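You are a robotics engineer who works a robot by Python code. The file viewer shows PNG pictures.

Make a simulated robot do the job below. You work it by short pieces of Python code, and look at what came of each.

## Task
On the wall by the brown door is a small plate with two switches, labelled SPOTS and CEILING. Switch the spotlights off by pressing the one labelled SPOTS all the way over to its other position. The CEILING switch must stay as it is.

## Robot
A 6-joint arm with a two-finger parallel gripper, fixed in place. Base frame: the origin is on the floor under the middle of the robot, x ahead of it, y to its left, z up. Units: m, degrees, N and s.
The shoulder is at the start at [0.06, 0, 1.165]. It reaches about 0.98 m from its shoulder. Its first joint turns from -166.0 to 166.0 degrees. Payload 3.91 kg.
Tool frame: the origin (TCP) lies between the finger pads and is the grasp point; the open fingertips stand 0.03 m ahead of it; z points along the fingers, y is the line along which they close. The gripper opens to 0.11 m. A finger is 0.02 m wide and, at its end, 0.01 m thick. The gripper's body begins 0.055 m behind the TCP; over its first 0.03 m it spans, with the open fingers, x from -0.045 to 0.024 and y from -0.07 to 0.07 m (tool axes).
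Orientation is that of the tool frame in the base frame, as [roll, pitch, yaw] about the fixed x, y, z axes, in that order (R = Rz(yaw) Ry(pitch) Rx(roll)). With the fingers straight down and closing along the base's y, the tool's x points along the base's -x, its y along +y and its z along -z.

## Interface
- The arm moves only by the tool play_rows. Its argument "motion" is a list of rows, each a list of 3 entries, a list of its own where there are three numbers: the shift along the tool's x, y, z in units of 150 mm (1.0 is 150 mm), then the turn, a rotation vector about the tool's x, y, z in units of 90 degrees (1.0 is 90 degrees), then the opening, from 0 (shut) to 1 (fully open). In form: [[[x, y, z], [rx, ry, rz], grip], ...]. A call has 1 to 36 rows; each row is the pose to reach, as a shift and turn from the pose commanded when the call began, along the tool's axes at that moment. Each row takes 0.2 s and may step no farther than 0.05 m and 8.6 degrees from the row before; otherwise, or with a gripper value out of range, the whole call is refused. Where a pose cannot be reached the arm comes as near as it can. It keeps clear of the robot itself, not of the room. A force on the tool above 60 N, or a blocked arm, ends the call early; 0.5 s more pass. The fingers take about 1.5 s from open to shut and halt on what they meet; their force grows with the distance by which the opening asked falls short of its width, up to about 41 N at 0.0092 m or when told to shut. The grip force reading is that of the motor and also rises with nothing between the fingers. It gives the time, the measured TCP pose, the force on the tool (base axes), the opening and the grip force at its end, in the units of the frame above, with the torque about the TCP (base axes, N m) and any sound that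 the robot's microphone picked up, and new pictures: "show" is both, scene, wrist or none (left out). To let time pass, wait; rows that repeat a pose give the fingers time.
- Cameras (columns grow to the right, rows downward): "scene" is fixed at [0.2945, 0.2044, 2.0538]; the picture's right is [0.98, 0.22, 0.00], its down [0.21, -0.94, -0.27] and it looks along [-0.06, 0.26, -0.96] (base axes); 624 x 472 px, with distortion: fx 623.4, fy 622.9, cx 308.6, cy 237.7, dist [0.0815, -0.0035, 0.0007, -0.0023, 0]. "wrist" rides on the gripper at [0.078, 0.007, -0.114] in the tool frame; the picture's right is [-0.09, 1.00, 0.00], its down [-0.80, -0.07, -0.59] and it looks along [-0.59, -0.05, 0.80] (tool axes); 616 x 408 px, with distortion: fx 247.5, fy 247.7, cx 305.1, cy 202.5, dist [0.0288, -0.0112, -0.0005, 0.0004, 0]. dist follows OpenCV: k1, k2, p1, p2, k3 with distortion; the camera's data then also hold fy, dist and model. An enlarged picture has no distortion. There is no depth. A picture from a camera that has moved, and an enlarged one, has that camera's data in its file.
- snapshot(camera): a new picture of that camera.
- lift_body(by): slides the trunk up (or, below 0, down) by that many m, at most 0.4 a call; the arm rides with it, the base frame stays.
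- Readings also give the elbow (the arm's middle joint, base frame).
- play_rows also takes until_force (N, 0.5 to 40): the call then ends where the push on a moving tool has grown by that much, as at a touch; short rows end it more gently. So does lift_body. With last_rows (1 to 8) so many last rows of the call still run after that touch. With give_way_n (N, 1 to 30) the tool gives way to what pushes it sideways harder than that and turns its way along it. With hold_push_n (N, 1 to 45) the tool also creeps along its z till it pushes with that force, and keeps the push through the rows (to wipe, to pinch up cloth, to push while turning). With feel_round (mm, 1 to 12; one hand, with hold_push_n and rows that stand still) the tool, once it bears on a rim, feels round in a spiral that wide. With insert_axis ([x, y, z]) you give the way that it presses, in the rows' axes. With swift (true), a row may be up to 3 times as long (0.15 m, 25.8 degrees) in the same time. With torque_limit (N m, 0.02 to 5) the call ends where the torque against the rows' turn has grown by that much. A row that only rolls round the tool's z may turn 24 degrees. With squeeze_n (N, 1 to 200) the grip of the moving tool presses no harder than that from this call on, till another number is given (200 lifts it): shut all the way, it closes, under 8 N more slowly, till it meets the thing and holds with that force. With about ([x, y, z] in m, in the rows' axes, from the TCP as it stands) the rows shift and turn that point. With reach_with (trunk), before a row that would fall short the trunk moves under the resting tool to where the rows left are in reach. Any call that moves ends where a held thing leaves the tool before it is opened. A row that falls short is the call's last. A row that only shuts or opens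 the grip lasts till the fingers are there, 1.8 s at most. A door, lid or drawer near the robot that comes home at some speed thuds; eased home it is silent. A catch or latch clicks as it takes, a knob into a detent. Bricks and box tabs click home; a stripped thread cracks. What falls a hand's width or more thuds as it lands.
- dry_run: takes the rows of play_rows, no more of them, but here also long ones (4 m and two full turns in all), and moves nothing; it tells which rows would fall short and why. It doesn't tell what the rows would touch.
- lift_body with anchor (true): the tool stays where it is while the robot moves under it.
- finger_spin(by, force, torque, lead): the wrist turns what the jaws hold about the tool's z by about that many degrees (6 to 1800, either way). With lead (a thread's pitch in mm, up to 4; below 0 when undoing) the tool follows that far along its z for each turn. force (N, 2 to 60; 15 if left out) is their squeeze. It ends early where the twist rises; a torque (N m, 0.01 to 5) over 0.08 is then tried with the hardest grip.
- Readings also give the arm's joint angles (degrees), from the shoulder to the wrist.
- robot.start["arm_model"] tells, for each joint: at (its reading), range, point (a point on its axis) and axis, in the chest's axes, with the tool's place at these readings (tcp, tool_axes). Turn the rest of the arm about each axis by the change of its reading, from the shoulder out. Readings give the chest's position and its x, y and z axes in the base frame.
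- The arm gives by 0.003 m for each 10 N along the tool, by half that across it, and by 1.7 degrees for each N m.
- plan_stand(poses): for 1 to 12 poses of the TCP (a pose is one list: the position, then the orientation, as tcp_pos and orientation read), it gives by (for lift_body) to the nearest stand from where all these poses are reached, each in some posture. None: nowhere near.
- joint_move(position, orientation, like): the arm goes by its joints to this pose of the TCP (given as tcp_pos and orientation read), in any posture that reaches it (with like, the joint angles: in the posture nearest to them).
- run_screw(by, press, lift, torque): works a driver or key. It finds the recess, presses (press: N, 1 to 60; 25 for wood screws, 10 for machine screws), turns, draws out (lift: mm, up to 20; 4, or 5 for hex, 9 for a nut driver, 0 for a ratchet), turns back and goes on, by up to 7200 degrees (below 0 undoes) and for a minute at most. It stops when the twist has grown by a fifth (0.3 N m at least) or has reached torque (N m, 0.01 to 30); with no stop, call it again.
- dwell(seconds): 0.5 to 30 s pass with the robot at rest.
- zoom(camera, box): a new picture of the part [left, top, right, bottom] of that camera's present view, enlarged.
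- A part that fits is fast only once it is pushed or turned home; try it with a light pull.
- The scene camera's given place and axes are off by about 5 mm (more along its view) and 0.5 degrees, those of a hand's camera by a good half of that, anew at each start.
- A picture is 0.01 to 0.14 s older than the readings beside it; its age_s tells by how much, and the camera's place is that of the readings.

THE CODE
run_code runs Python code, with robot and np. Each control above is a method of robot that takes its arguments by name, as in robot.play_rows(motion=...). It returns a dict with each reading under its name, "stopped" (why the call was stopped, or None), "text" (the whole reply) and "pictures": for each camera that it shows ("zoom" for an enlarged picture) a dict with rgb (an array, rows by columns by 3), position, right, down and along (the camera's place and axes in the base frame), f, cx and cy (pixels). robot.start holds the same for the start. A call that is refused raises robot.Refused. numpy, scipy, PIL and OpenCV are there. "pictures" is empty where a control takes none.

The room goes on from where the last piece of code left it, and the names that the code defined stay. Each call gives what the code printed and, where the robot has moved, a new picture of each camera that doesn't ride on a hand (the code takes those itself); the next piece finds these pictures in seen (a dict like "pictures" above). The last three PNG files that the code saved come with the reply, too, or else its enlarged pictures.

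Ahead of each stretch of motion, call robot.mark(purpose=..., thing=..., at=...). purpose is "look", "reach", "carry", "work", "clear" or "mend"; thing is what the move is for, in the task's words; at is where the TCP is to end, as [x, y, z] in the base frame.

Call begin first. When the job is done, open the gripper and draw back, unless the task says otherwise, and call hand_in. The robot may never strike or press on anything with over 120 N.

Request:
begin()

```text
The code runs in /workdir/runs/start0.
t: 0.0
tcp_pos: [-0.0133, 0.4188, 1.4032]
orientation: [-180.0, 0.0, 180.0]
ft_force: [-0.4, -0.6, 0.2]
ft_torque: [-0.03, -0.01, -0.01]
width: 0.1097
grip_force: 0.0
joint angles: [-100.0, 2.6, 0.0, 86.3, 0.0, 91.1, 99.9]
elbow: [0.0491, 0.0555, 1.563]
trunk travel left (down, up): [-0.59, 0.02]
chest position: [-0.0006, 0.0001, 1.1654]
chest axes: [[1.0, 0.0, 0.0001], [0.0, 1.0, -0.0001], [-0.0001, 0.0001, 1.0]]
at 0 s; pictures: scene
```

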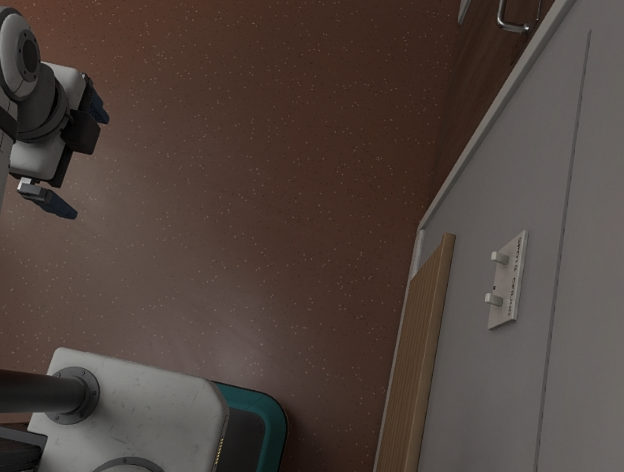

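```python
from PIL import Image
print({k:v for k,v in robot.start.items() if k not in('pictures','text')})
z=robot.zoom(camera='scene',box=[455,220,565,340])
p=z['pictures']['zoom']
print({k:v for k,v in p.items() if k!='rgb'}, p['rgb'].shape)
Image.fromarray(p['rgb']).save('z.png')
z0=p
w=robot.snapshot(camera='wrist')['pictures']['wrist']
print({k:v for k,v in w.items() if k!='rgb'})
Image.fromarray(w['rgb']).save('w.png')
s=robot.snapshot(camera='scene')['pictures']['scene']
print({k:v for k,v in s.items() if k!='rgb'})
Image.fromarray(s['rgb']).resize((1248,944),Image.LANCZOS).save('s.png')
```

```text
{'stopped': None, 't': 0.0, 'tcp_pos': [-0.0133, 0.4188, 1.4032], 'orientation': [-180.0, 0.0, 180.0], 'ft_force': [-0.4, -0.6, 0.2], 'ft_torque': [-0.03, -0.01, -0.01], 'width': 0.1097, 'grip_force': 0.0, 'joint angles': [-100.0, 2.6, 0.0, 86.3, 0.0, 91.1, 99.9], 'elbow': [0.0491, 0.0555, 1.563], 'trunk travel left (down, up)': [-0.59, 0.02], 'chest position': [-0.0006, 0.0001, 1.1654], 'chest axes': [[1.0, 0.0, 0.0001], [0.0, 1.0, -0.0001], [-0.0001, 0.0001, 1.0]], 'arm_model': {'at': [-99.96, 2.57, 0.0, 86.28, -0.02, 91.13, 99.91], 'range': [[-164.0, 164.0], [-84.0, 118.0], [0.0, 0.0], [2.0, 147.0], [-164.0, 164.0], [-115.0, 115.0], [-172.0, 172.0]], 'point': [[0.0601, -0.0001, -0.1599], [0.0601, -0.0001, 0.0001], [0.0592, 0.0052, 0.12], [0.0505, 0.0548, 0.3981], [0.0302, 0.1706, 0.4382], [-0.0133, 0.4184, 0.4433], [-0.0133, 0.4184, 0.3733]], 'axis': [[-0.0001, 0.0001, -1.0], [-0.9849, -0.1729, 0.0001], [0.0, 0.0, 0.0], [-0.9849, -0.1729, 0.0001], [-0.1729, 0.9847, 0.0202], [-0.9849, -0.1729, -0.0003], [0.0003, 0.0005, -1.0]], 'slides': [False, False, False, False, False, False, False], 'tcp': [-0.0133, 0.4185, 0.2383], 'tool_axes': [[-1.0, -0.0008, -0.0003], [-0.0008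, 1.0, 0.0005], [0.0003, 0.0005, -1.0]]}}
{'position': array([0.2945, 0.2044, 2.0538]), 'right': array([0.9754, 0.2207, 0.    ]), 'down': array([ 0.2127, -0.9401, -0.2664]), 'along': array([-0.0588,  0.2598, -0.9639]), 'f': 2458.0, 'cx': -475.5, 'cy': 69.7, 'age_s': 0.061} (471, 624, 3)
{'position': array([-0.0909,  0.4256,  1.5171]), 'right': array([0.0871, 0.9962, 0.001 ]), 'down': array([ 0.8014, -0.0707,  0.594 ]), 'along': array([ 0.5917, -0.0509, -0.8045]), 'f': 247.5, 'cx': 305.1, 'cy': 202.5, 'fy': 247.7, 'dist': array([ 0.0288, -0.0112, -0.0005,  0.0004,  0.    ]), 'model': 'radial', 'age_s': 0.055}
{'position': array([0.2945, 0.2044, 2.0538]), 'right': array([0.9754, 0.2207, 0.    ]), 'down': array([ 0.2127, -0.9401, -0.2664]), 'along': array([-0.0588,  0.2598, -0.9639]), 'f': 623.4, 'cx': 308.6, 'cy': 237.7, 'fy': 622.9, 'dist': array([ 0.0815, -0.0035,  0.0007, -0.0023,  0.    ]), 'model': 'radial', 'age_s': 0.061}
at 0 s; pictures: z.png, w.png, s.png
```

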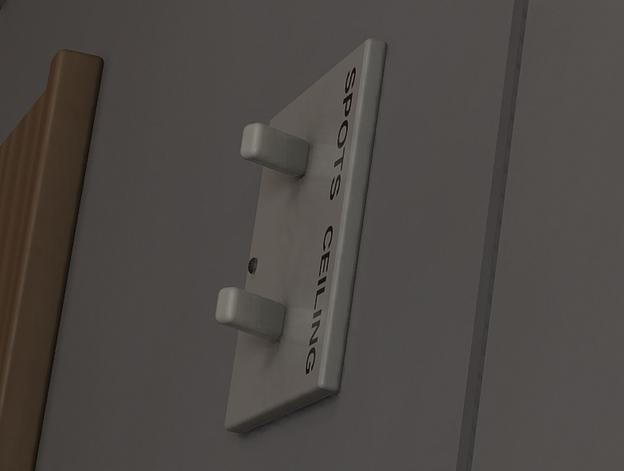

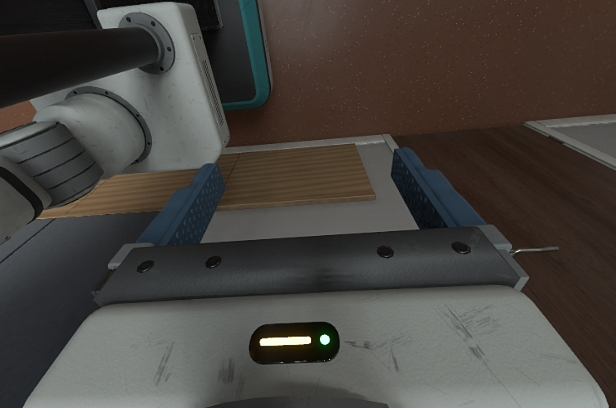

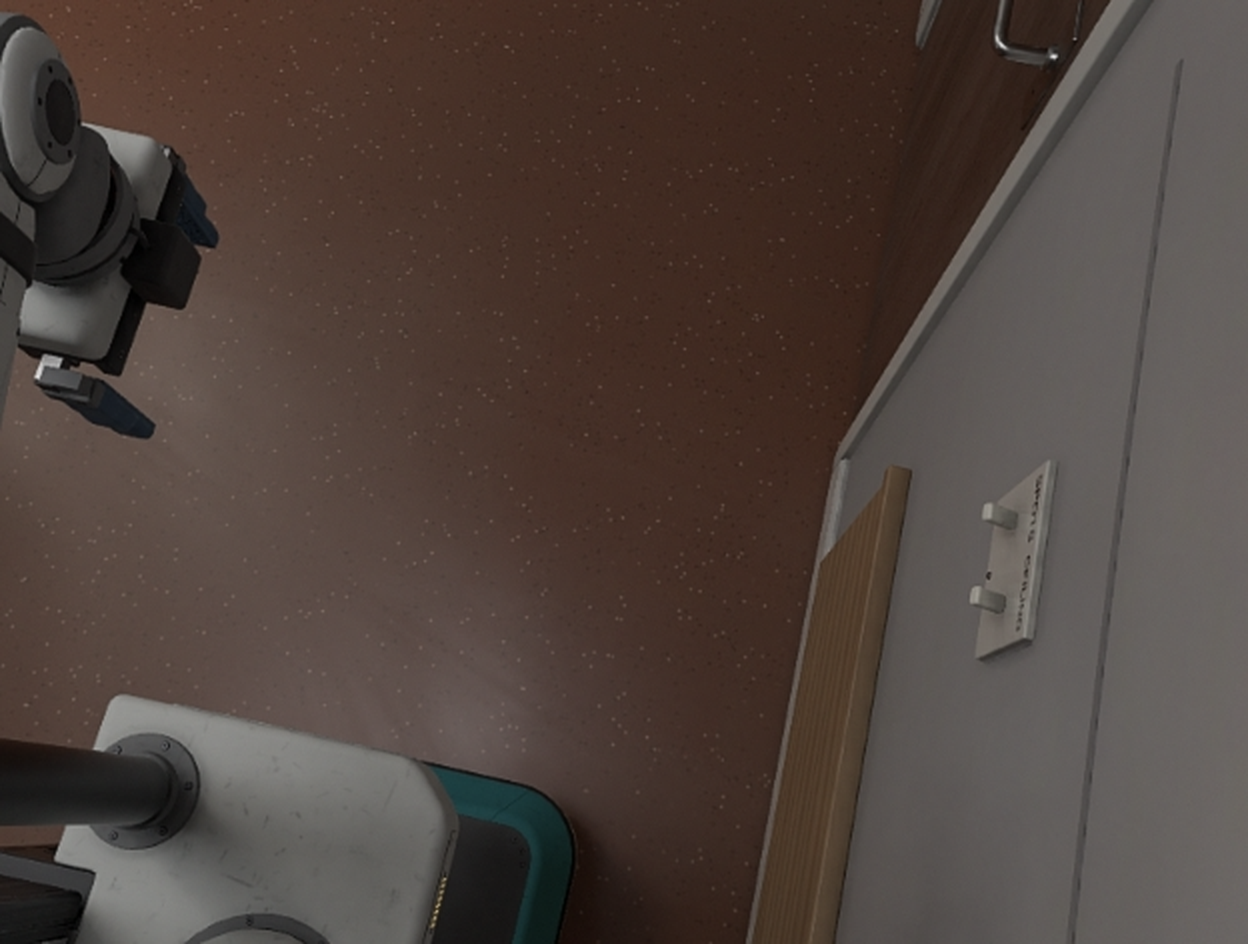

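```python
import cv2
def ray(p,u,v):
    if 'dist' in p:
        K=np.array([[p['f'],0,p['cx']],[0,p['fy'],p['cy']],[0,0,1]])
        x,y=cv2.undistortPoints(np.array([[[u,v]]],float),K,np.array(p['dist']))[0,0]
    else:
        x,y=(u-p['cx'])/p['f'],(v-p['cy'])/p.get('fy',p['f'])
    d=np.array(p['right'])*x+np.array(p['down'])*y+np.array(p['along'])
    return np.array(p['position']),d/np.linalg.norm(d)
def onplane(p,u,v,n,c):
    o,d=ray(p,u,v); n=np.array(n,float); return o+d*(c-n@o)/(n@d)
def proj(p,X):
    v=np.array(X)-p['position']; c=np.array([v@p['right'],v@p['down'],v@p['along']])
    if 'dist' in p:
        K=np.array([[p['f'],0,p['cx']],[0,p['fy'],p['cy']],[0,0,1]])
        return cv2.projectPoints(c[None],np.zeros(3),np.zeros(3),K,np.array(p['dist']))[0][0,0]
    return np.array([p['cx']+p['f']*c[0]/c[2],p['cy']+p['f']*c[1]/c[2]])
def tri(*rays):
    A=np.zeros((3,3));b=np.zeros(3)
    for o,d in rays:
        M=np.eye(3)-np.outer(d,d);A+=M;b+=M@o
    X=np.linalg.solve(A,b)
    return X,[np.linalg.norm(np.cross(X-o,d)) for o,d in rays]
for u,v in [(417,229),(395,350),(373,470)]:
    print(onplane(s,u,v,[0,0,1],0))
for u,v in [(389,134),(230,147)]:
    print(onplane(w,u,v,[0,0,1],0))
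print(tri(ray(s,444,233),ray(w,375,196)))
print(tri(ray(s,410,280),ray(w,355,144)))
def zoom(cam,box,name,gain=1.6,scale=1):
    p=robot.zoom(camera=cam,box=box)['pictures']['zoom']
    im=Image.fromarray(np.clip(p['rgb']*gain,0,255).astype('uint8'))
    if scale!=1: im=im.resize((im.width*scale,im.height*scale),Image.LANCZOS)
    im.save(name); return p
z1=zoom('scene',[478,240,522,273],'z1.png')
z2=zoom('scene',[380,200,500,290],'z2.png')
z3=zoom('wrist',[300,110,450,210],'z3.png')
```

```text
[0.52470799 0.87017108 0.        ]
[0.5262904  0.45101218 0.        ]
[0.52553641 0.08068476 0.        ]
[0.53751133 0.90275741 0.        ]
[ 0.53472434 -0.11871954  0.        ]
(array([0.50920067, 0.6552774 , 0.68899352]), [np.float64(0.0041114398301540225), np.float64(0.004111439830154237)])
(array([0.51692877, 0.66028086, 0.1488027 ]), [np.float64(0.005836051032317945), np.float64(0.005836051032317782)])
at 0 s; pictures: z1.png, z2.png, z3.png
```

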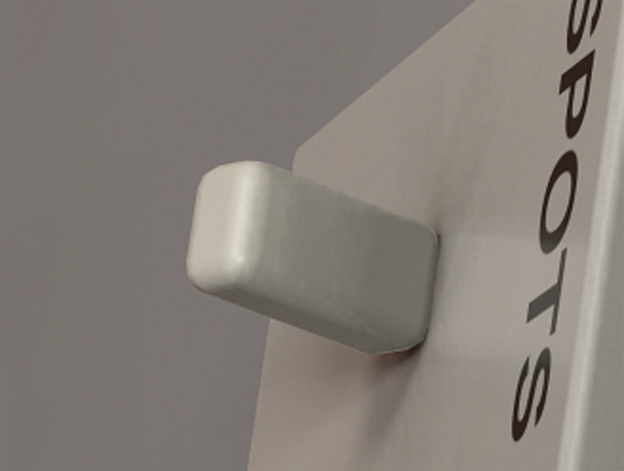

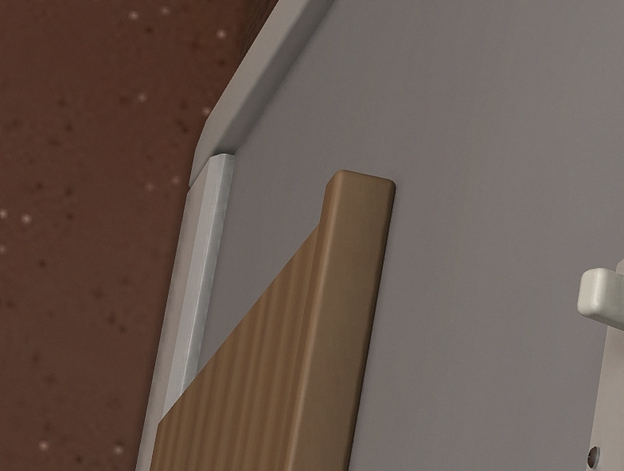

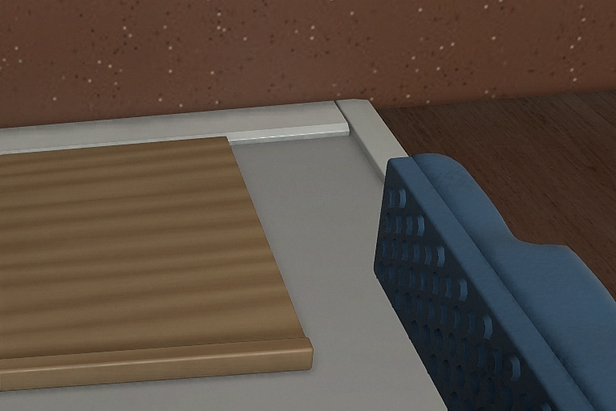

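```python
for xw in (0.53,0.54,0.55):
    print('plate face x',xw)
    for n,(u,v) in dict(TL=(367,40),TR=(319,388),BR=(225,429),BL=(263,120),spot_root=(305,160),ceil_root=(281,324)).items():
        print(n,onplane(z0,u,v,[1,0,0],xw).round(4))
    r=onplane(z0,305,160,[1,0,0],xw)
    print('tip',onplane(z0,257,142,[0,1,0],r[1]).round(4))
from scipy.spatial.transform import Rotation as Rot
def Rof(o): return Rot.from_euler('xyz',o,degrees=True).as_matrix()
def eul(R): return Rot.from_matrix(R).as_euler('xyz',degrees=True)
print(Rof([-180,0,180]).round(3))
```

```text
plate face x 0.53
TL [0.53   0.5036 1.2249]
TR [0.53  0.378 1.226]
BR [0.53   0.3787 1.1101]
BL [0.53   0.5073 1.0971]
spot_root [0.53   0.4732 1.1676]
ceil_root [0.53   0.4104 1.1674]
tip [0.5094 0.4732 1.177 ]
plate face x 0.54
TL [0.54   0.5163 1.1898]
TR [0.54   0.3854 1.1908]
BR [0.54   0.3861 1.0701]
BL [0.54   0.5201 1.0565]
spot_root [0.54   0.4846 1.1299]
ceil_root [0.54   0.4192 1.1297]
tip [0.5185 0.4846 1.1397]
plate face x 0.55
TL [0.55   0.529  1.1546]
TR [0.55   0.3928 1.1557]
BR [0.55   0.3935 1.03  ]
BL [0.55   0.533  1.0158]
spot_root [0.55   0.496  1.0923]
ceil_root [0.55   0.4279 1.0921]
tip [0.5276 0.496  1.1025]
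[[-1.  0. -0.]
 [ 0.  1. -0.]
 [ 0. -0. -1.]]
at 0 s; pictures: none, as the robot has not moved
```

```python
def rows_to(p0,R0,p1,R1,n,g0,g1,ease=True):
    rv=Rot.from_matrix(R0.T@R1).as_rotvec(degrees=True); d=R0.T@(np.array(p1)-np.array(p0))
    out=[]
    for i in range(1,n+1):
        t=i/n; a=(1-np.cos(np.pi*t))/2 if ease else t
        out.append([(d*a/0.15).tolist(),(rv*a/90).tolist(),float(g0+(g1-g0)*min(1,t*1.25))])
    return out
p0=np.array(robot.start['tcp_pos']);R0=Rof(robot.start['orientation'])
Rw=Rot.from_euler('y',-65,degrees=True).as_matrix()@R0
print(Rw.round(3),eul(Rw))
p1=np.array([0.38,0.485,1.22])
m=rows_to(p0,R0,p1,Rw,16,1,0)
print(robot.dry_run(motion=m)['text'])
m2=m+rows_to(p0,R0,[0.5,0.485,1.18],Rw,1,0,0)+rows_to(p0,R0,[0.5,0.485,1.1],Rw,1,0,0)
print(robot.dry_run(motion=m2)['text'])
```

```text
[[-0.423  0.     0.906]
 [ 0.     1.    -0.   ]
 [-0.906  0.    -0.423]] [180.  65. 180.]
every row is in reach
every row is in reach
at 0 s; pictures: scene
```

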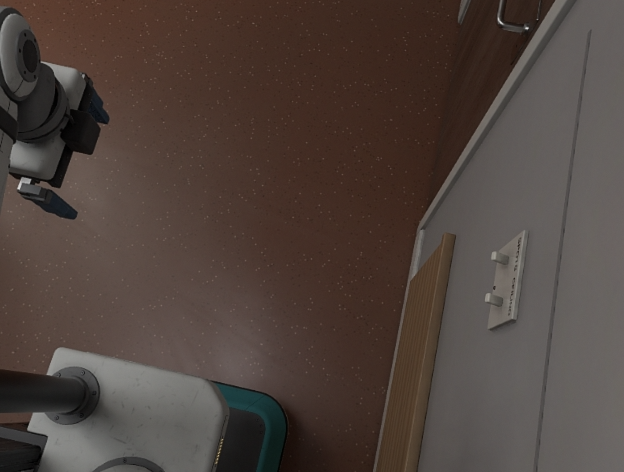

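```python
robot.mark(purpose='reach',thing='SPOTS switch',at=p1.tolist())
r=robot.play_rows(motion=m,show='both')
print(r['text'])
w1=r['pictures']['wrist']
Image.fromarray(w1['rgb']).resize((1232,816),Image.LANCZOS).save('w1.png')
```

```text
t: 3.7
tcp_pos: [0.3797, 0.4869, 1.2181]
orientation: [179.9, 65.1, -179.9]
ft_force: [0.1, 0.3, 0.0]
ft_torque: [0.0, -0.02, 0.01]
width: 0.0001
grip_force: 31.2
joint angles: [-74.5, 23.9, 0.0, 106.3, -79.3, 62.8, 124.1]
elbow: [0.1138, 0.1887, 1.5143]
joints allow a turn about the tool's z of: [40.0, -290.0]
trunk travel left (down, up): [-0.59, 0.02]
chest position: [-0.0005, -0.0, 1.1654]
chest axes: [[1.0, 0.0, 0.0], [0.0, 1.0, 0.0], [0.0, 0.0, 1.0]]
at 4 s; pictures: scene, w1.png
```

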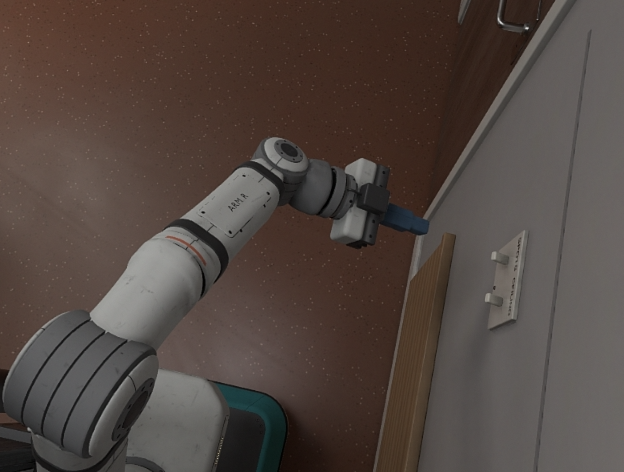

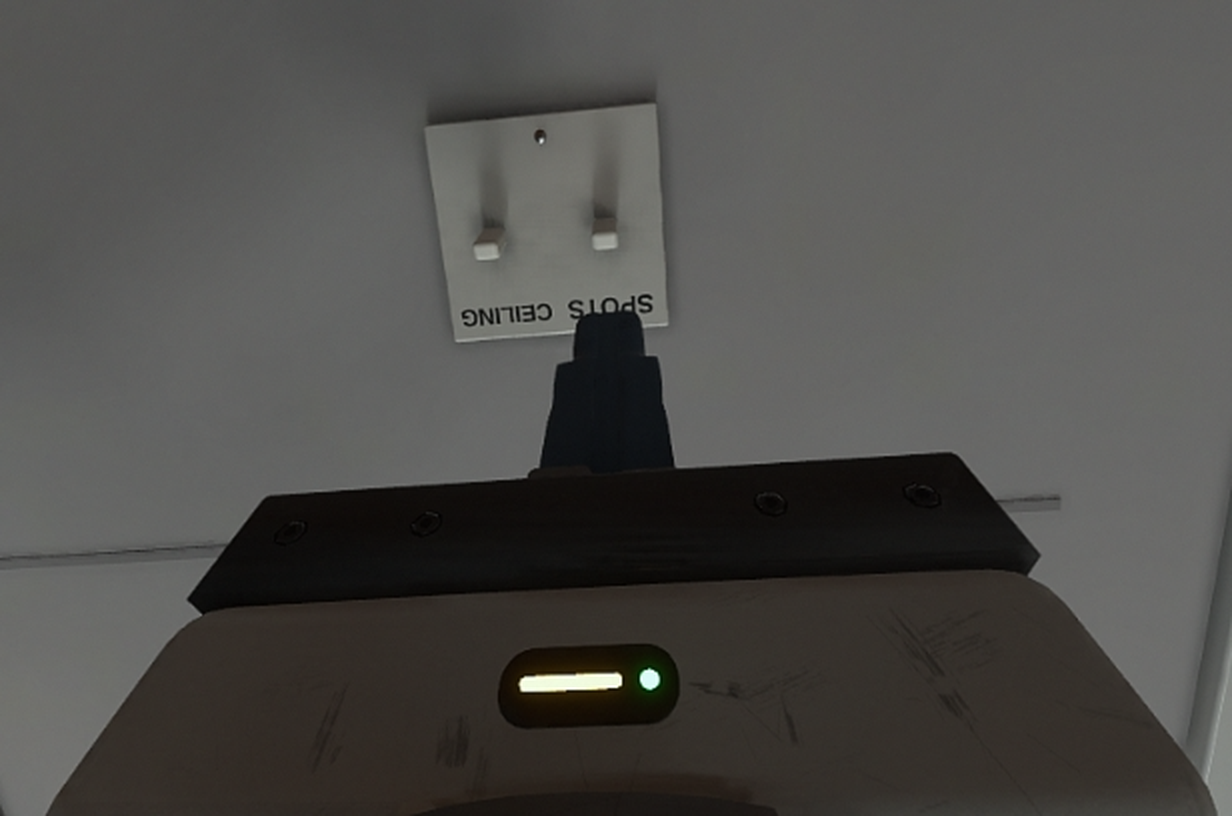

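```python
zw=zoom('wrist',[170,42,380,181],'zw.png',1.5,2)
zs=zoom('scene',[415,222,565,335],'zs.png',1.6,2)
zf=zoom('scene',[360,185,440,245],'zf.png',1.8,2)
print({k:v for k,v in zw.items() if k!='rgb'},zw['rgb'].shape)
```

```text
{'position': array([0.244, 0.493, 1.195]), 'right': array([0.0353, 0.9962, 0.08  ]), 'down': array([-0.2016, -0.0713,  0.9768]), 'along': array([ 0.9789, -0.0505,  0.1983]), 'f': 730.1, 'cx': 395.7, 'cy': 470.5, 'age_s': 0.051} (411, 616, 3)
at 4 s; pictures: zw.png, zs.png, zf.png
```

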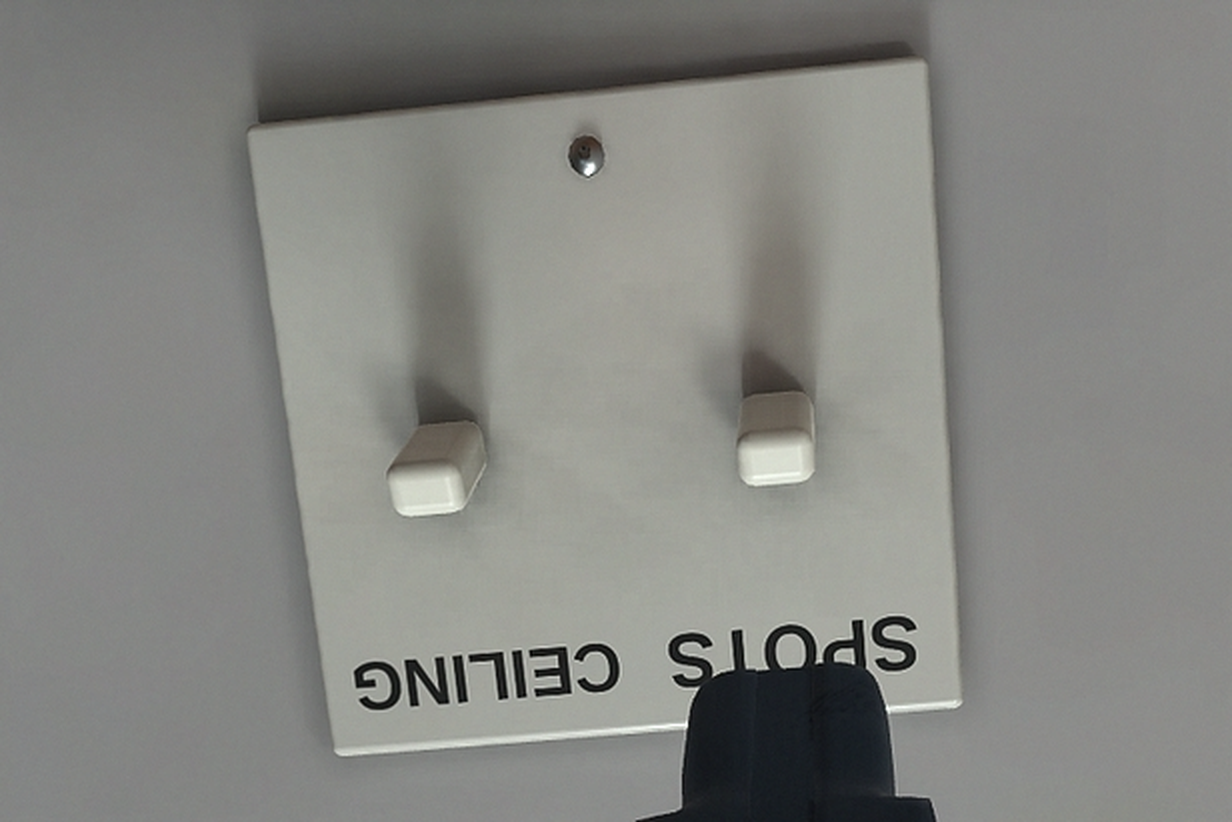

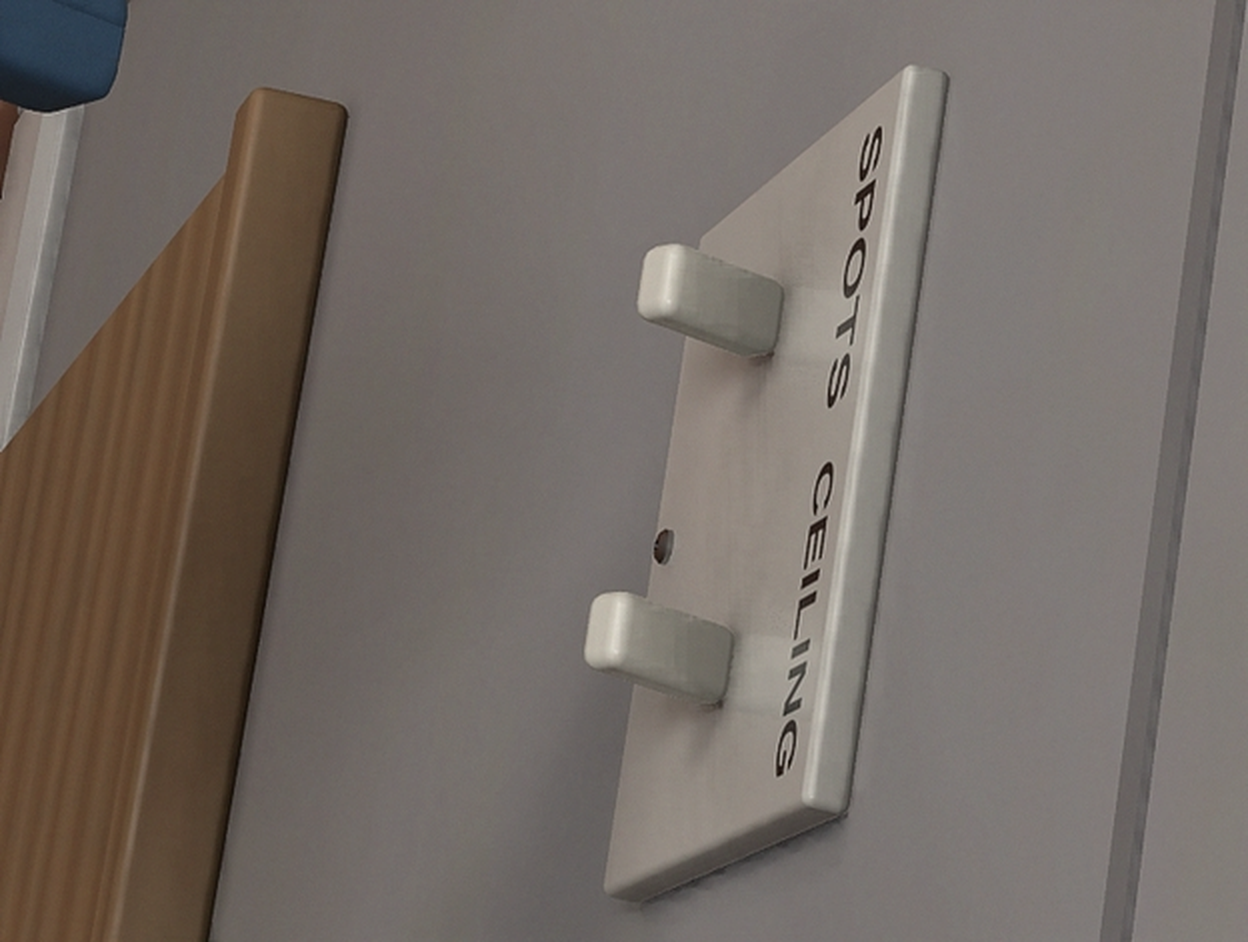

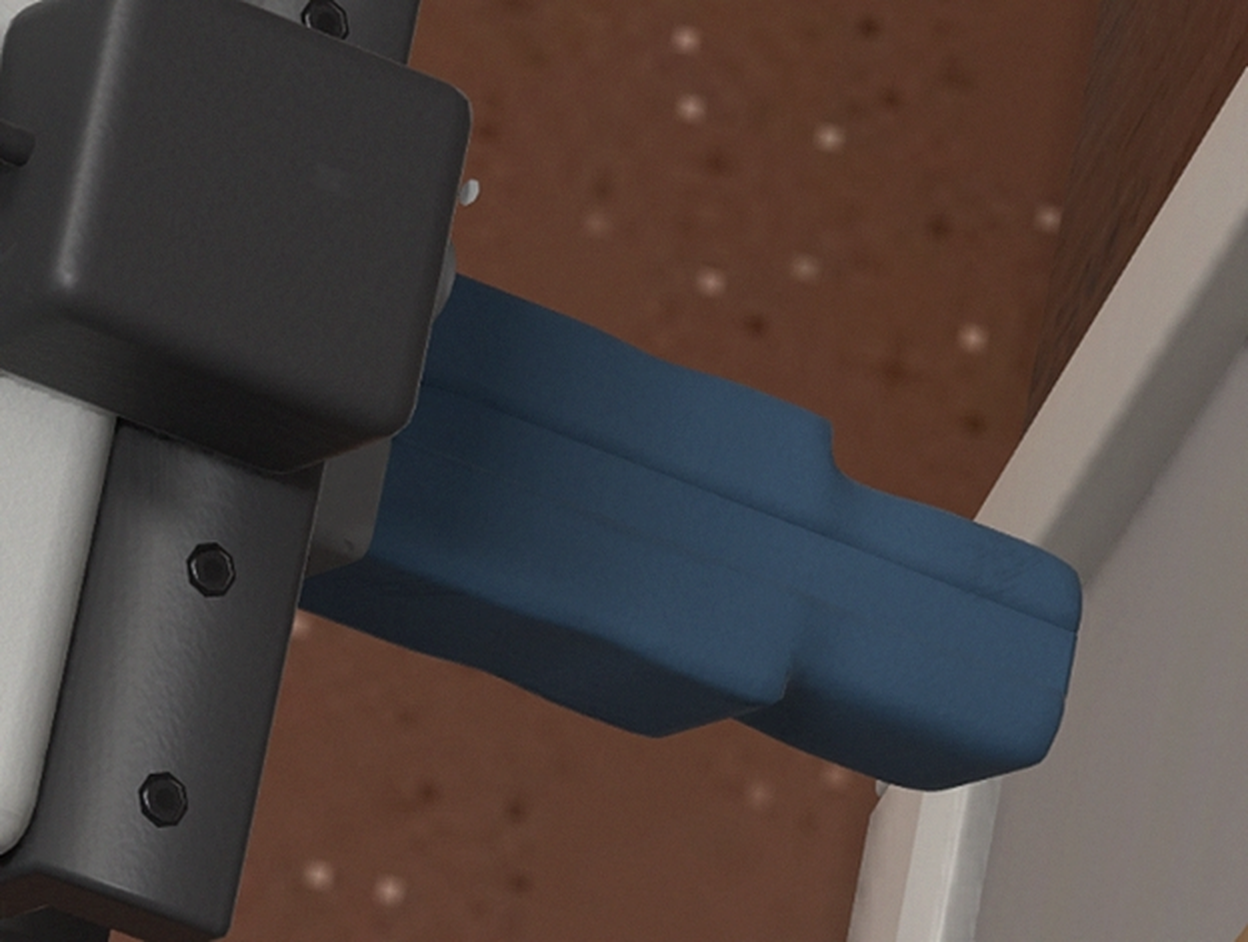

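```python
pairs=dict(TL=((906,66),(962,703)),TR=((803,805),(334,750)),BR=((604,895),(247,127)),BL=((701,238),(927,57)),
 screw=((662,546),(586,156)),stip=((655,283),(776,458)),ctip=((601,630),(425,489)),S1=((870,152),(895,643)),G=((786,760),(375,685)))
P={}
for k,(a,b) in pairs.items():
    X,e=tri(ray(zs,a[0]/2,a[1]/2),ray(zw,b[0]/2,b[1]/2));P[k]=X
    print(k,X.round(4),np.round(e,4))
pc=np.array(r['tcp_pos']);Rc=Rof(r['orientation'])
for t in [(-.01,0,.03),(-.01,.01,.03),(-.01,-.01,.03),(.01,-.01,.03),(.01,0,.03),(.01,.01,.03)]:
    X=pc+Rc@np.array(t)
    print(t,X.round(4),(proj(zf,X)*2).round(),(proj(zw,X)*2).round())
print(zf['f'])
print(onplane(zs,780/2,320/2,[1,0,0],P['S1'][0]))
print(onplane(zw,776/2,458/2,[1,0,0],P['stip'][0]))
```

```text
TL [0.5348 0.5128 1.2081] [0.0025 0.0025]
TR [0.5364 0.3855 1.2074] [0.0036 0.0036]
BR [0.5364 0.3854 1.0915] [0.0039 0.0039]
BL [0.5343 0.5125 1.0926] [0.0031 0.0031]
screw [0.5336 0.4491 1.1034] [0.0032 0.0032]
stip [0.5104 0.4806 1.162 ] [0.003 0.003]
ctip [0.511  0.4175 1.1618] [0.0035 0.0035]
S1 [0.5345 0.5006 1.1956] [0.0024 0.0024]
G [0.5363 0.3953 1.1951] [0.004 0.004]
(-0.01, 0, 0.03) [0.4111 0.487  1.2145] [1158.  633.] [804. 818.]
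(-0.01, 0.01, 0.03) [0.4111 0.497  1.2145] [1176.  529.] [891. 811.]
(-0.01, -0.01, 0.03) [0.4112 0.477  1.2145] [1139.  738.] [718. 824.]
(0.01, -0.01, 0.03) [0.4027 0.477  1.1964] [1010.  773.] [696. 666.]
(0.01, 0, 0.03) [0.4027 0.487  1.1964] [1029.  670.] [789. 658.]
(0.01, 0.01, 0.03) [0.4027 0.497  1.1964] [1047.  568.] [882. 651.]
4879.5
[0.5344603  0.47799118 1.15412695]
[0.51040467 0.48346183 1.16297515]
at 4 s; pictures: none, as the robot has not moved
```

```python
Rp=Rot.from_euler('y',-75,degrees=True).as_matrix()@R0
p2=np.array([0.498,0.483,1.196])
m=rows_to(p1,Rw,p2,Rp,9,0,0)
robot.mark(purpose='reach',thing='SPOTS switch',at=p2.tolist())
r=robot.play_rows(motion=m,show='both')
print(r['text'])
w2=r['pictures']['wrist']
zw2=zoom('wrist',[140,20,440,219],'zw.png',1.6,2)
zs2=zoom('scene',[415,210,565,323],'zs.png',1.6,2)
```

```text
t: 5.9
tcp_pos: [0.4999, 0.4834, 1.1954]
orientation: [179.5, 74.8, 179.7]
ft_force: [0.1, 0.1, 0.0]
ft_torque: [-0.02, 0.0, 0.02]
width: 0.0001
grip_force: 30.9
joint angles: [-63.5, 32.9, 0.0, 101.5, -97.7, 60.6, 132.9]
elbow: [0.1711, 0.2238, 1.4796]
joints allow a turn about the tool's z of: [40.0, -300.0]
trunk travel left (down, up): [-0.59, 0.02]
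chest position: [-0.0003, -0.0, 1.1654]
chest axes: [[1.0, 0.0, -0.0002], [0.0, 1.0, 0.0], [0.0002, 0.0, 1.0]]
at 6 s; pictures: scene, zw.png, zs.png
```

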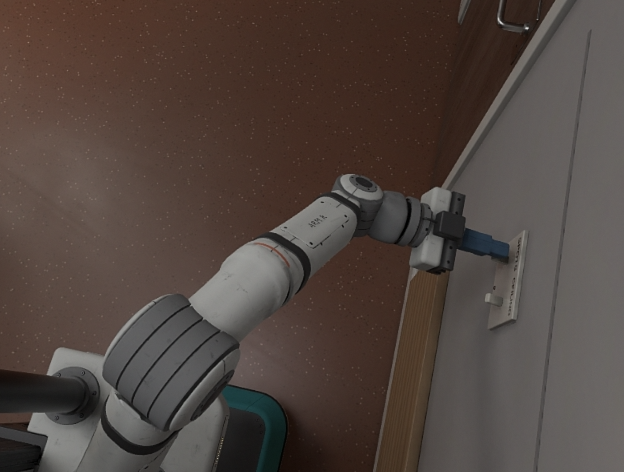

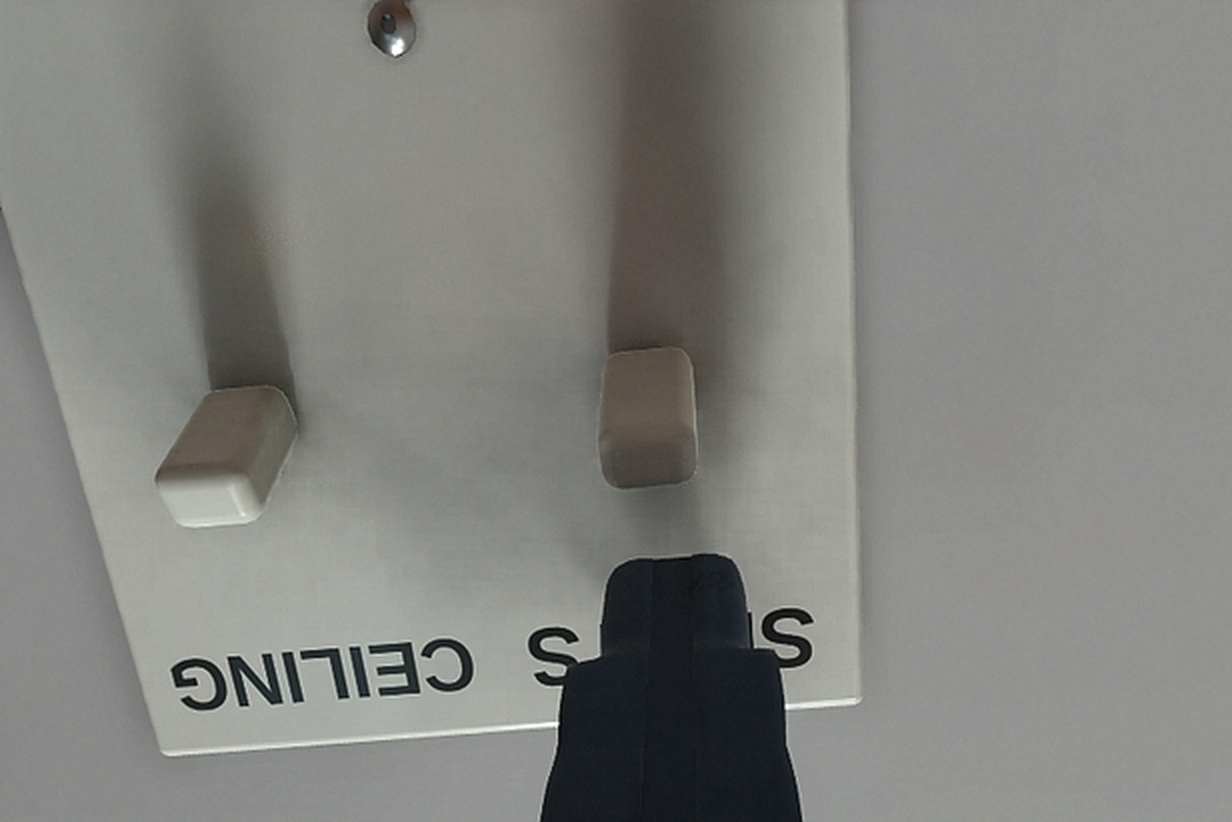

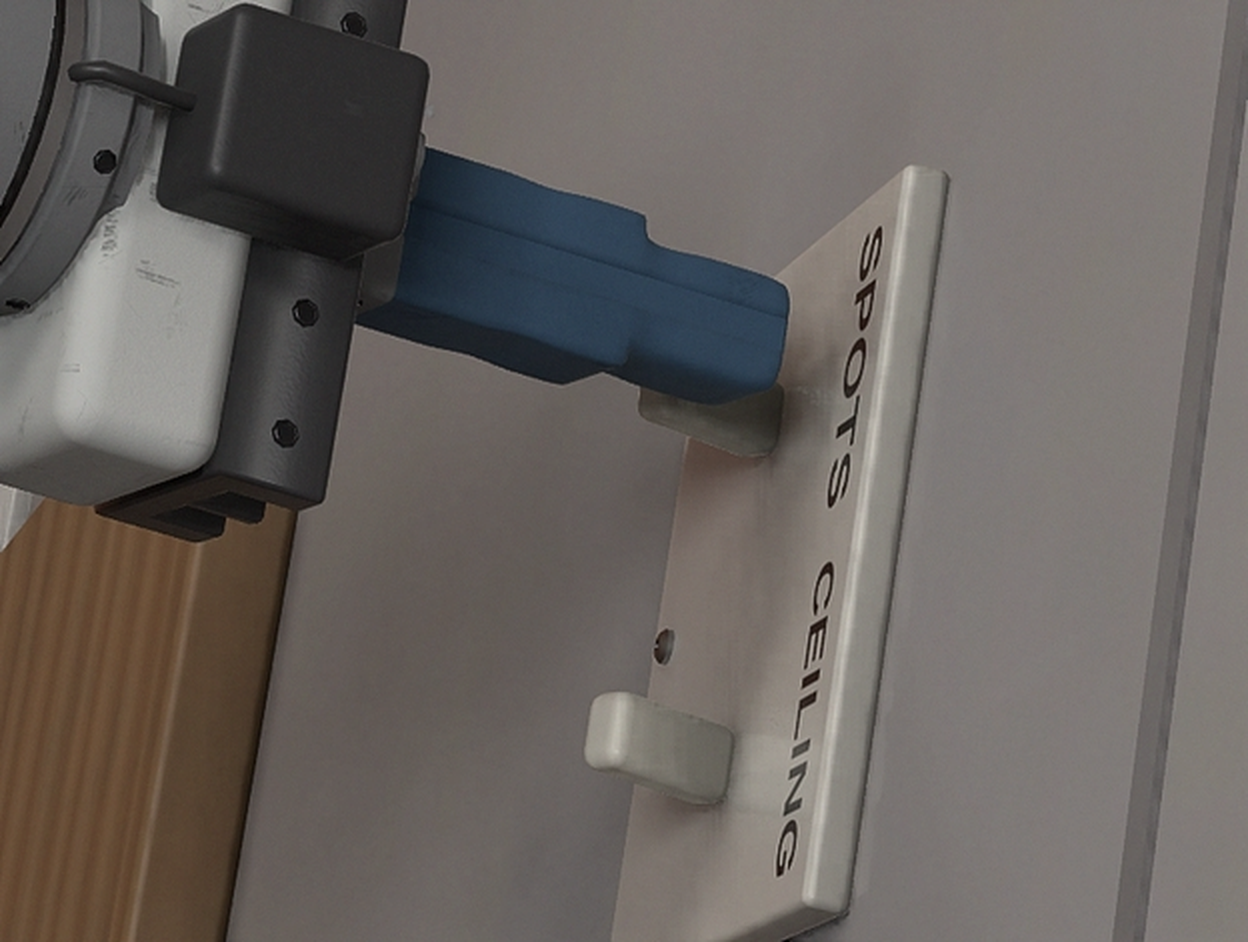

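```python
pairs=dict(TL=((861,700),(962,703)),TR=((161,752),(334,750)),screw=((391,27),(586,156)),stip=((648,458),(776,458)),ctip=((207,499),(425,489)),S1=((786,637),(895,643)),G=((198,685),(375,685)),rootlow=((648,348),(777,393)))
for k,(a,b) in pairs.items():
    X,e=tri(ray(zw2,a[0]/2,a[1]/2),ray(zw,b[0]/2,b[1]/2))
    print(k,X.round(4),np.round(e,4))
pc=np.array(r['tcp_pos']);Rc=Rof(r['orientation'])
for t in [(-.01,0,.03),(.01,-.01,.03),(.01,0,.03),(.01,.01,.03)]:
    X=pc+Rc@np.array(t)
    print(t,X.round(4),(proj(zs2,X)*2).round(),(proj(zw2,X)*2).round())
```

```text
TL [0.5441 0.5153 1.2094] [0.0006 0.0006]
TR [0.5415 0.3873 1.2086] [0. 0.]
screw [0.531  0.4526 1.1053] [0. 0.]
stip [0.5165 0.4827 1.1622] [0.0005 0.0005]
ctip [0.5153 0.4198 1.1624] [0. 0.]
S1 [0.5428 0.5025 1.1964] [0.0007 0.0007]
G [0.5405 0.3979 1.1962] [0. 0.]
rootlow [0.537  0.4832 1.148 ] [0.0005 0.0005]
(-0.01, 0, 0.03) [0.5315 0.4835 1.1972] [845. 327.] [680. 668.]
(0.01, -0.01, 0.03) [0.5263 0.4735 1.1779] [772. 403.] [604. 562.]
(0.01, 0, 0.03) [0.5262 0.4835 1.1779] [780. 348.] [669. 557.]
(0.01, 0.01, 0.03) [0.5262 0.4935 1.1779] [787. 293.] [734. 552.]
at 6 s; pictures: none, as the robot has not moved
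```

```python
zs_=[1.193,1.189,1.185,1.182,1.1795,1.177,1.1745,1.172,1.170,1.168,1.1665,1.165,1.164,1.163]
m=[[(Rp.T@np.array([0,0,z-p2[2]])/0.15).tolist(),[0,0,0],0] for z in zs_]
robot.mark(purpose='work',thing='SPOTS switch',at=[0.498,0.483,1.163])
r=robot.play_rows(motion=m,until_force=12,show='both')
print(r['text'],r['stopped'])
zw3=zoom('wrist',[140,60,440,259],'zw.png',1.6,2)
zs3=zoom('scene',[415,210,565,323],'zs.png',1.6,2)
```

```text
t: 9.2
tcp_pos: [0.4976, 0.4836, 1.1638]
orientation: [179.7, 75.1, 179.8]
ft_force: [0.6, 0.3, 1.8]
ft_torque: [0.01, -0.08, 0.01]
width: 0.0001
grip_force: 30.8
joint angles: [-63.5, 35.7, 0.0, 102.5, -100.0, 61.3, 137.4]
elbow: [0.1786, 0.2372, 1.4657]
joints allow a turn about the tool's z of: [30.0, -310.0]
trunk travel left (down, up): [-0.59, 0.02]
chest position: [-0.0005, -0.0, 1.1654]
chest axes: [[1.0, 0.0, 0.0001], [0.0, 1.0, 0.0], [-0.0001, 0.0, 1.0]]
heard: click None
at 9 s; pictures: scene, zw.png, zs.png
```

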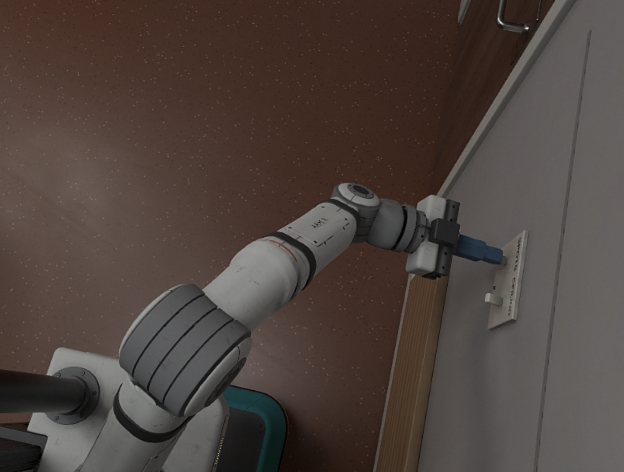

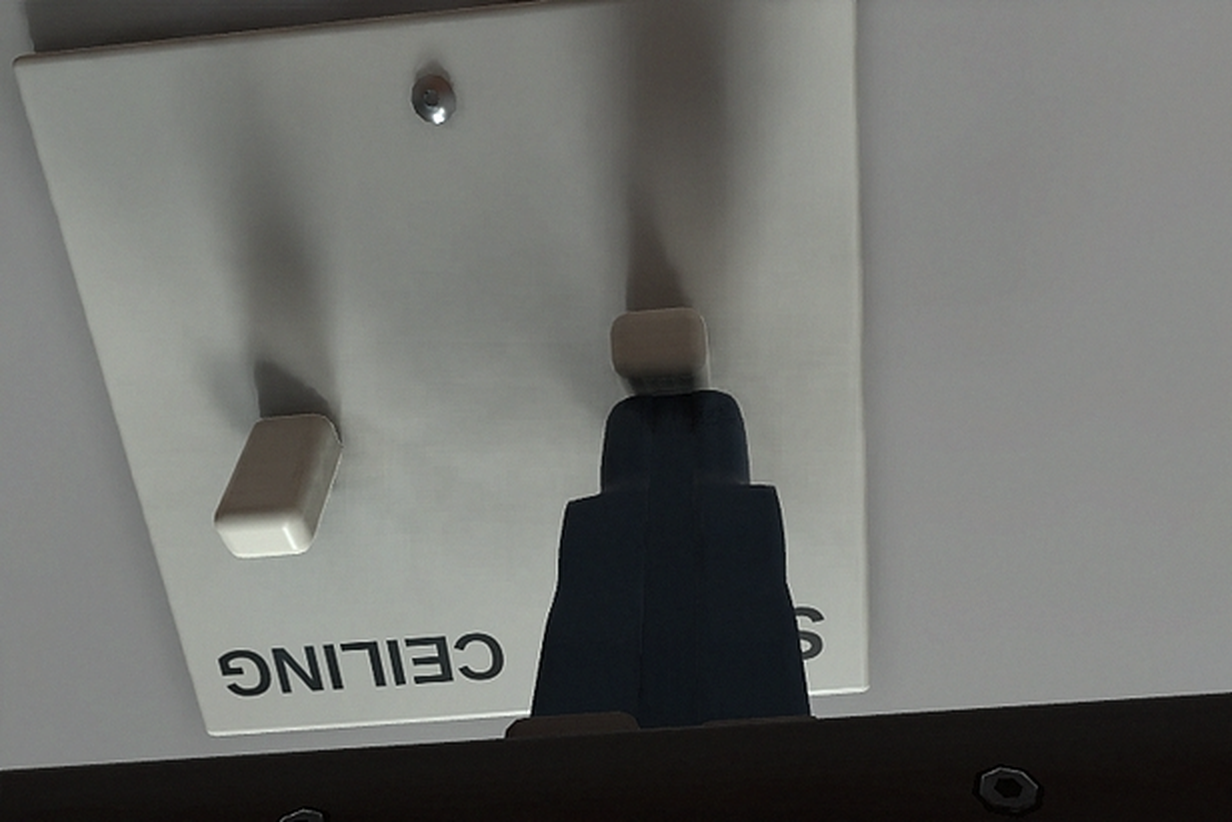

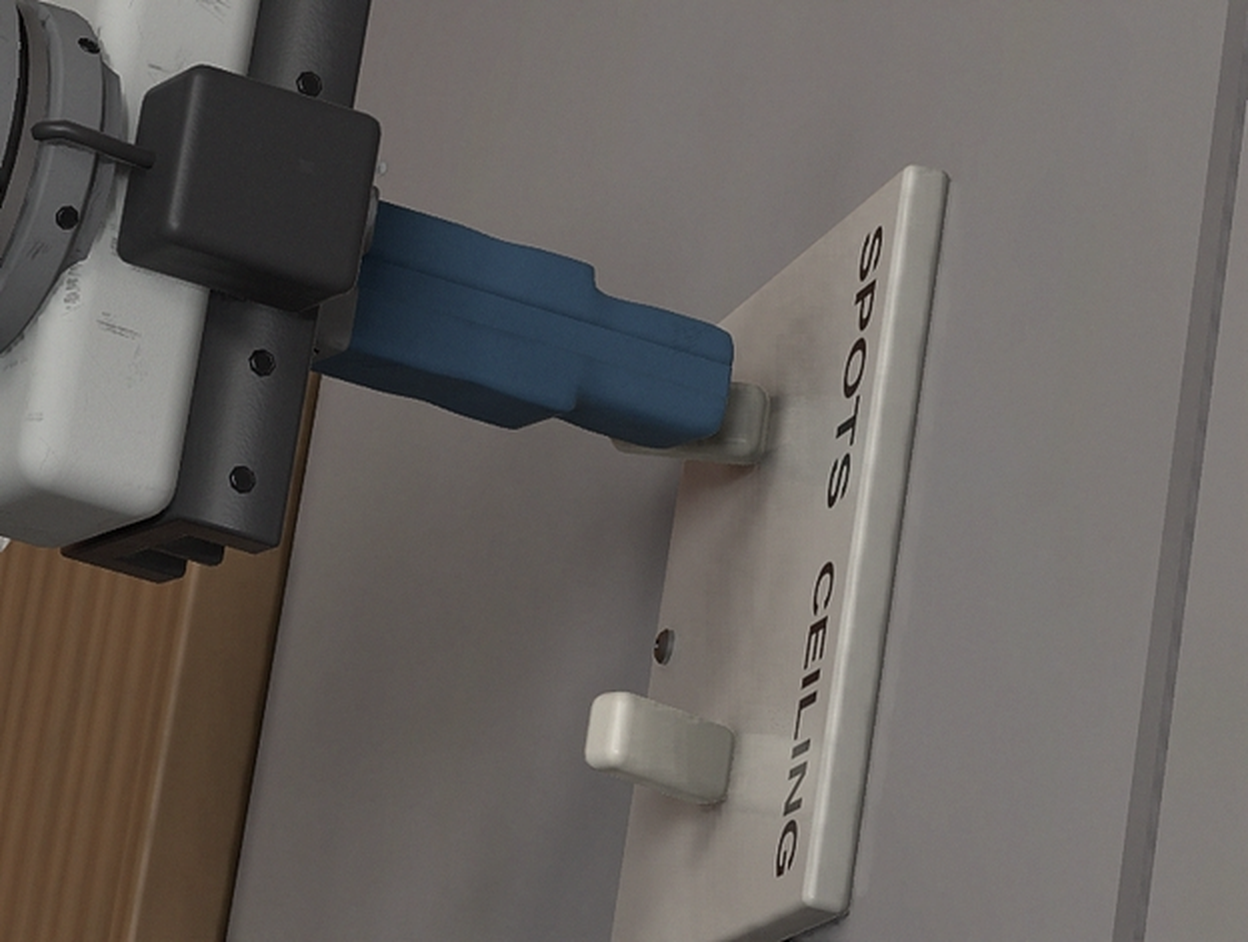

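```python
print('spots tip',onplane(zw3,658/2,340/2,[1,0,0],0.516))
print('ceil tip',onplane(zw3,262/2,532/2,[1,0,0],0.516))
for u,v in [(868,690),(208,733),(13,60)]: print(onplane(zw3,u/2,v/2,[1,0,0],0.541))
```

```text
spots tip [0.516      0.48217165 1.1373236 ]
ceil tip [0.516      0.41902928 1.16095425]
[0.541      0.5141659  1.20854499]
[0.541      0.38674178 1.20810867]
[0.541      0.38697897 1.09087979]
at 9 s; pictures: none, as the robot has not moved
```

```python
p3=np.array([0.498,0.483,1.163]);p4=np.array([0.37,0.483,1.21])
m=rows_to(p3,Rp,p4,Rp,11,0,0)
for row,g in zip(m,[0,0,0,0,.15,.3,.45,.6,.75,.9,1]): row[2]=g
robot.mark(purpose='clear',thing='SPOTS switch',at=p4.tolist())
r=robot.play_rows(motion=m,show='both')
print(r['text'],r['stopped'])
zw4=zoom('wrist',[170,20,380,159],'zw.png',1.5,2)
zs4=zoom('scene',[415,222,565,335],'zs.png',1.6,2)
```

```text
t: 11.8
tcp_pos: [0.3705, 0.4826, 1.2075]
orientation: [179.6, 75.0, 179.7]
ft_force: [-0.3, -0.2, 0.2]
ft_torque: [0.0, 0.0, -0.01]
width: 0.1099
grip_force: 0.1
joint angles: [-77.0, 26.7, 0.0, 109.9, -88.9, 70.1, 134.9]
elbow: [0.1057, 0.2081, 1.5048]
joints allow a turn about the tool's z of: [30.0, -300.0]
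trunk travel left (down, up): [-0.59, 0.02]
chest position: [-0.0005, 0.0002, 1.1654]
chest axes: [[1.0, 0.0, 0.0], [0.0, 1.0, -0.0002], [0.0, 0.0002, 1.0]] None
at 12 s; pictures: scene, zw.png, zs.png
```

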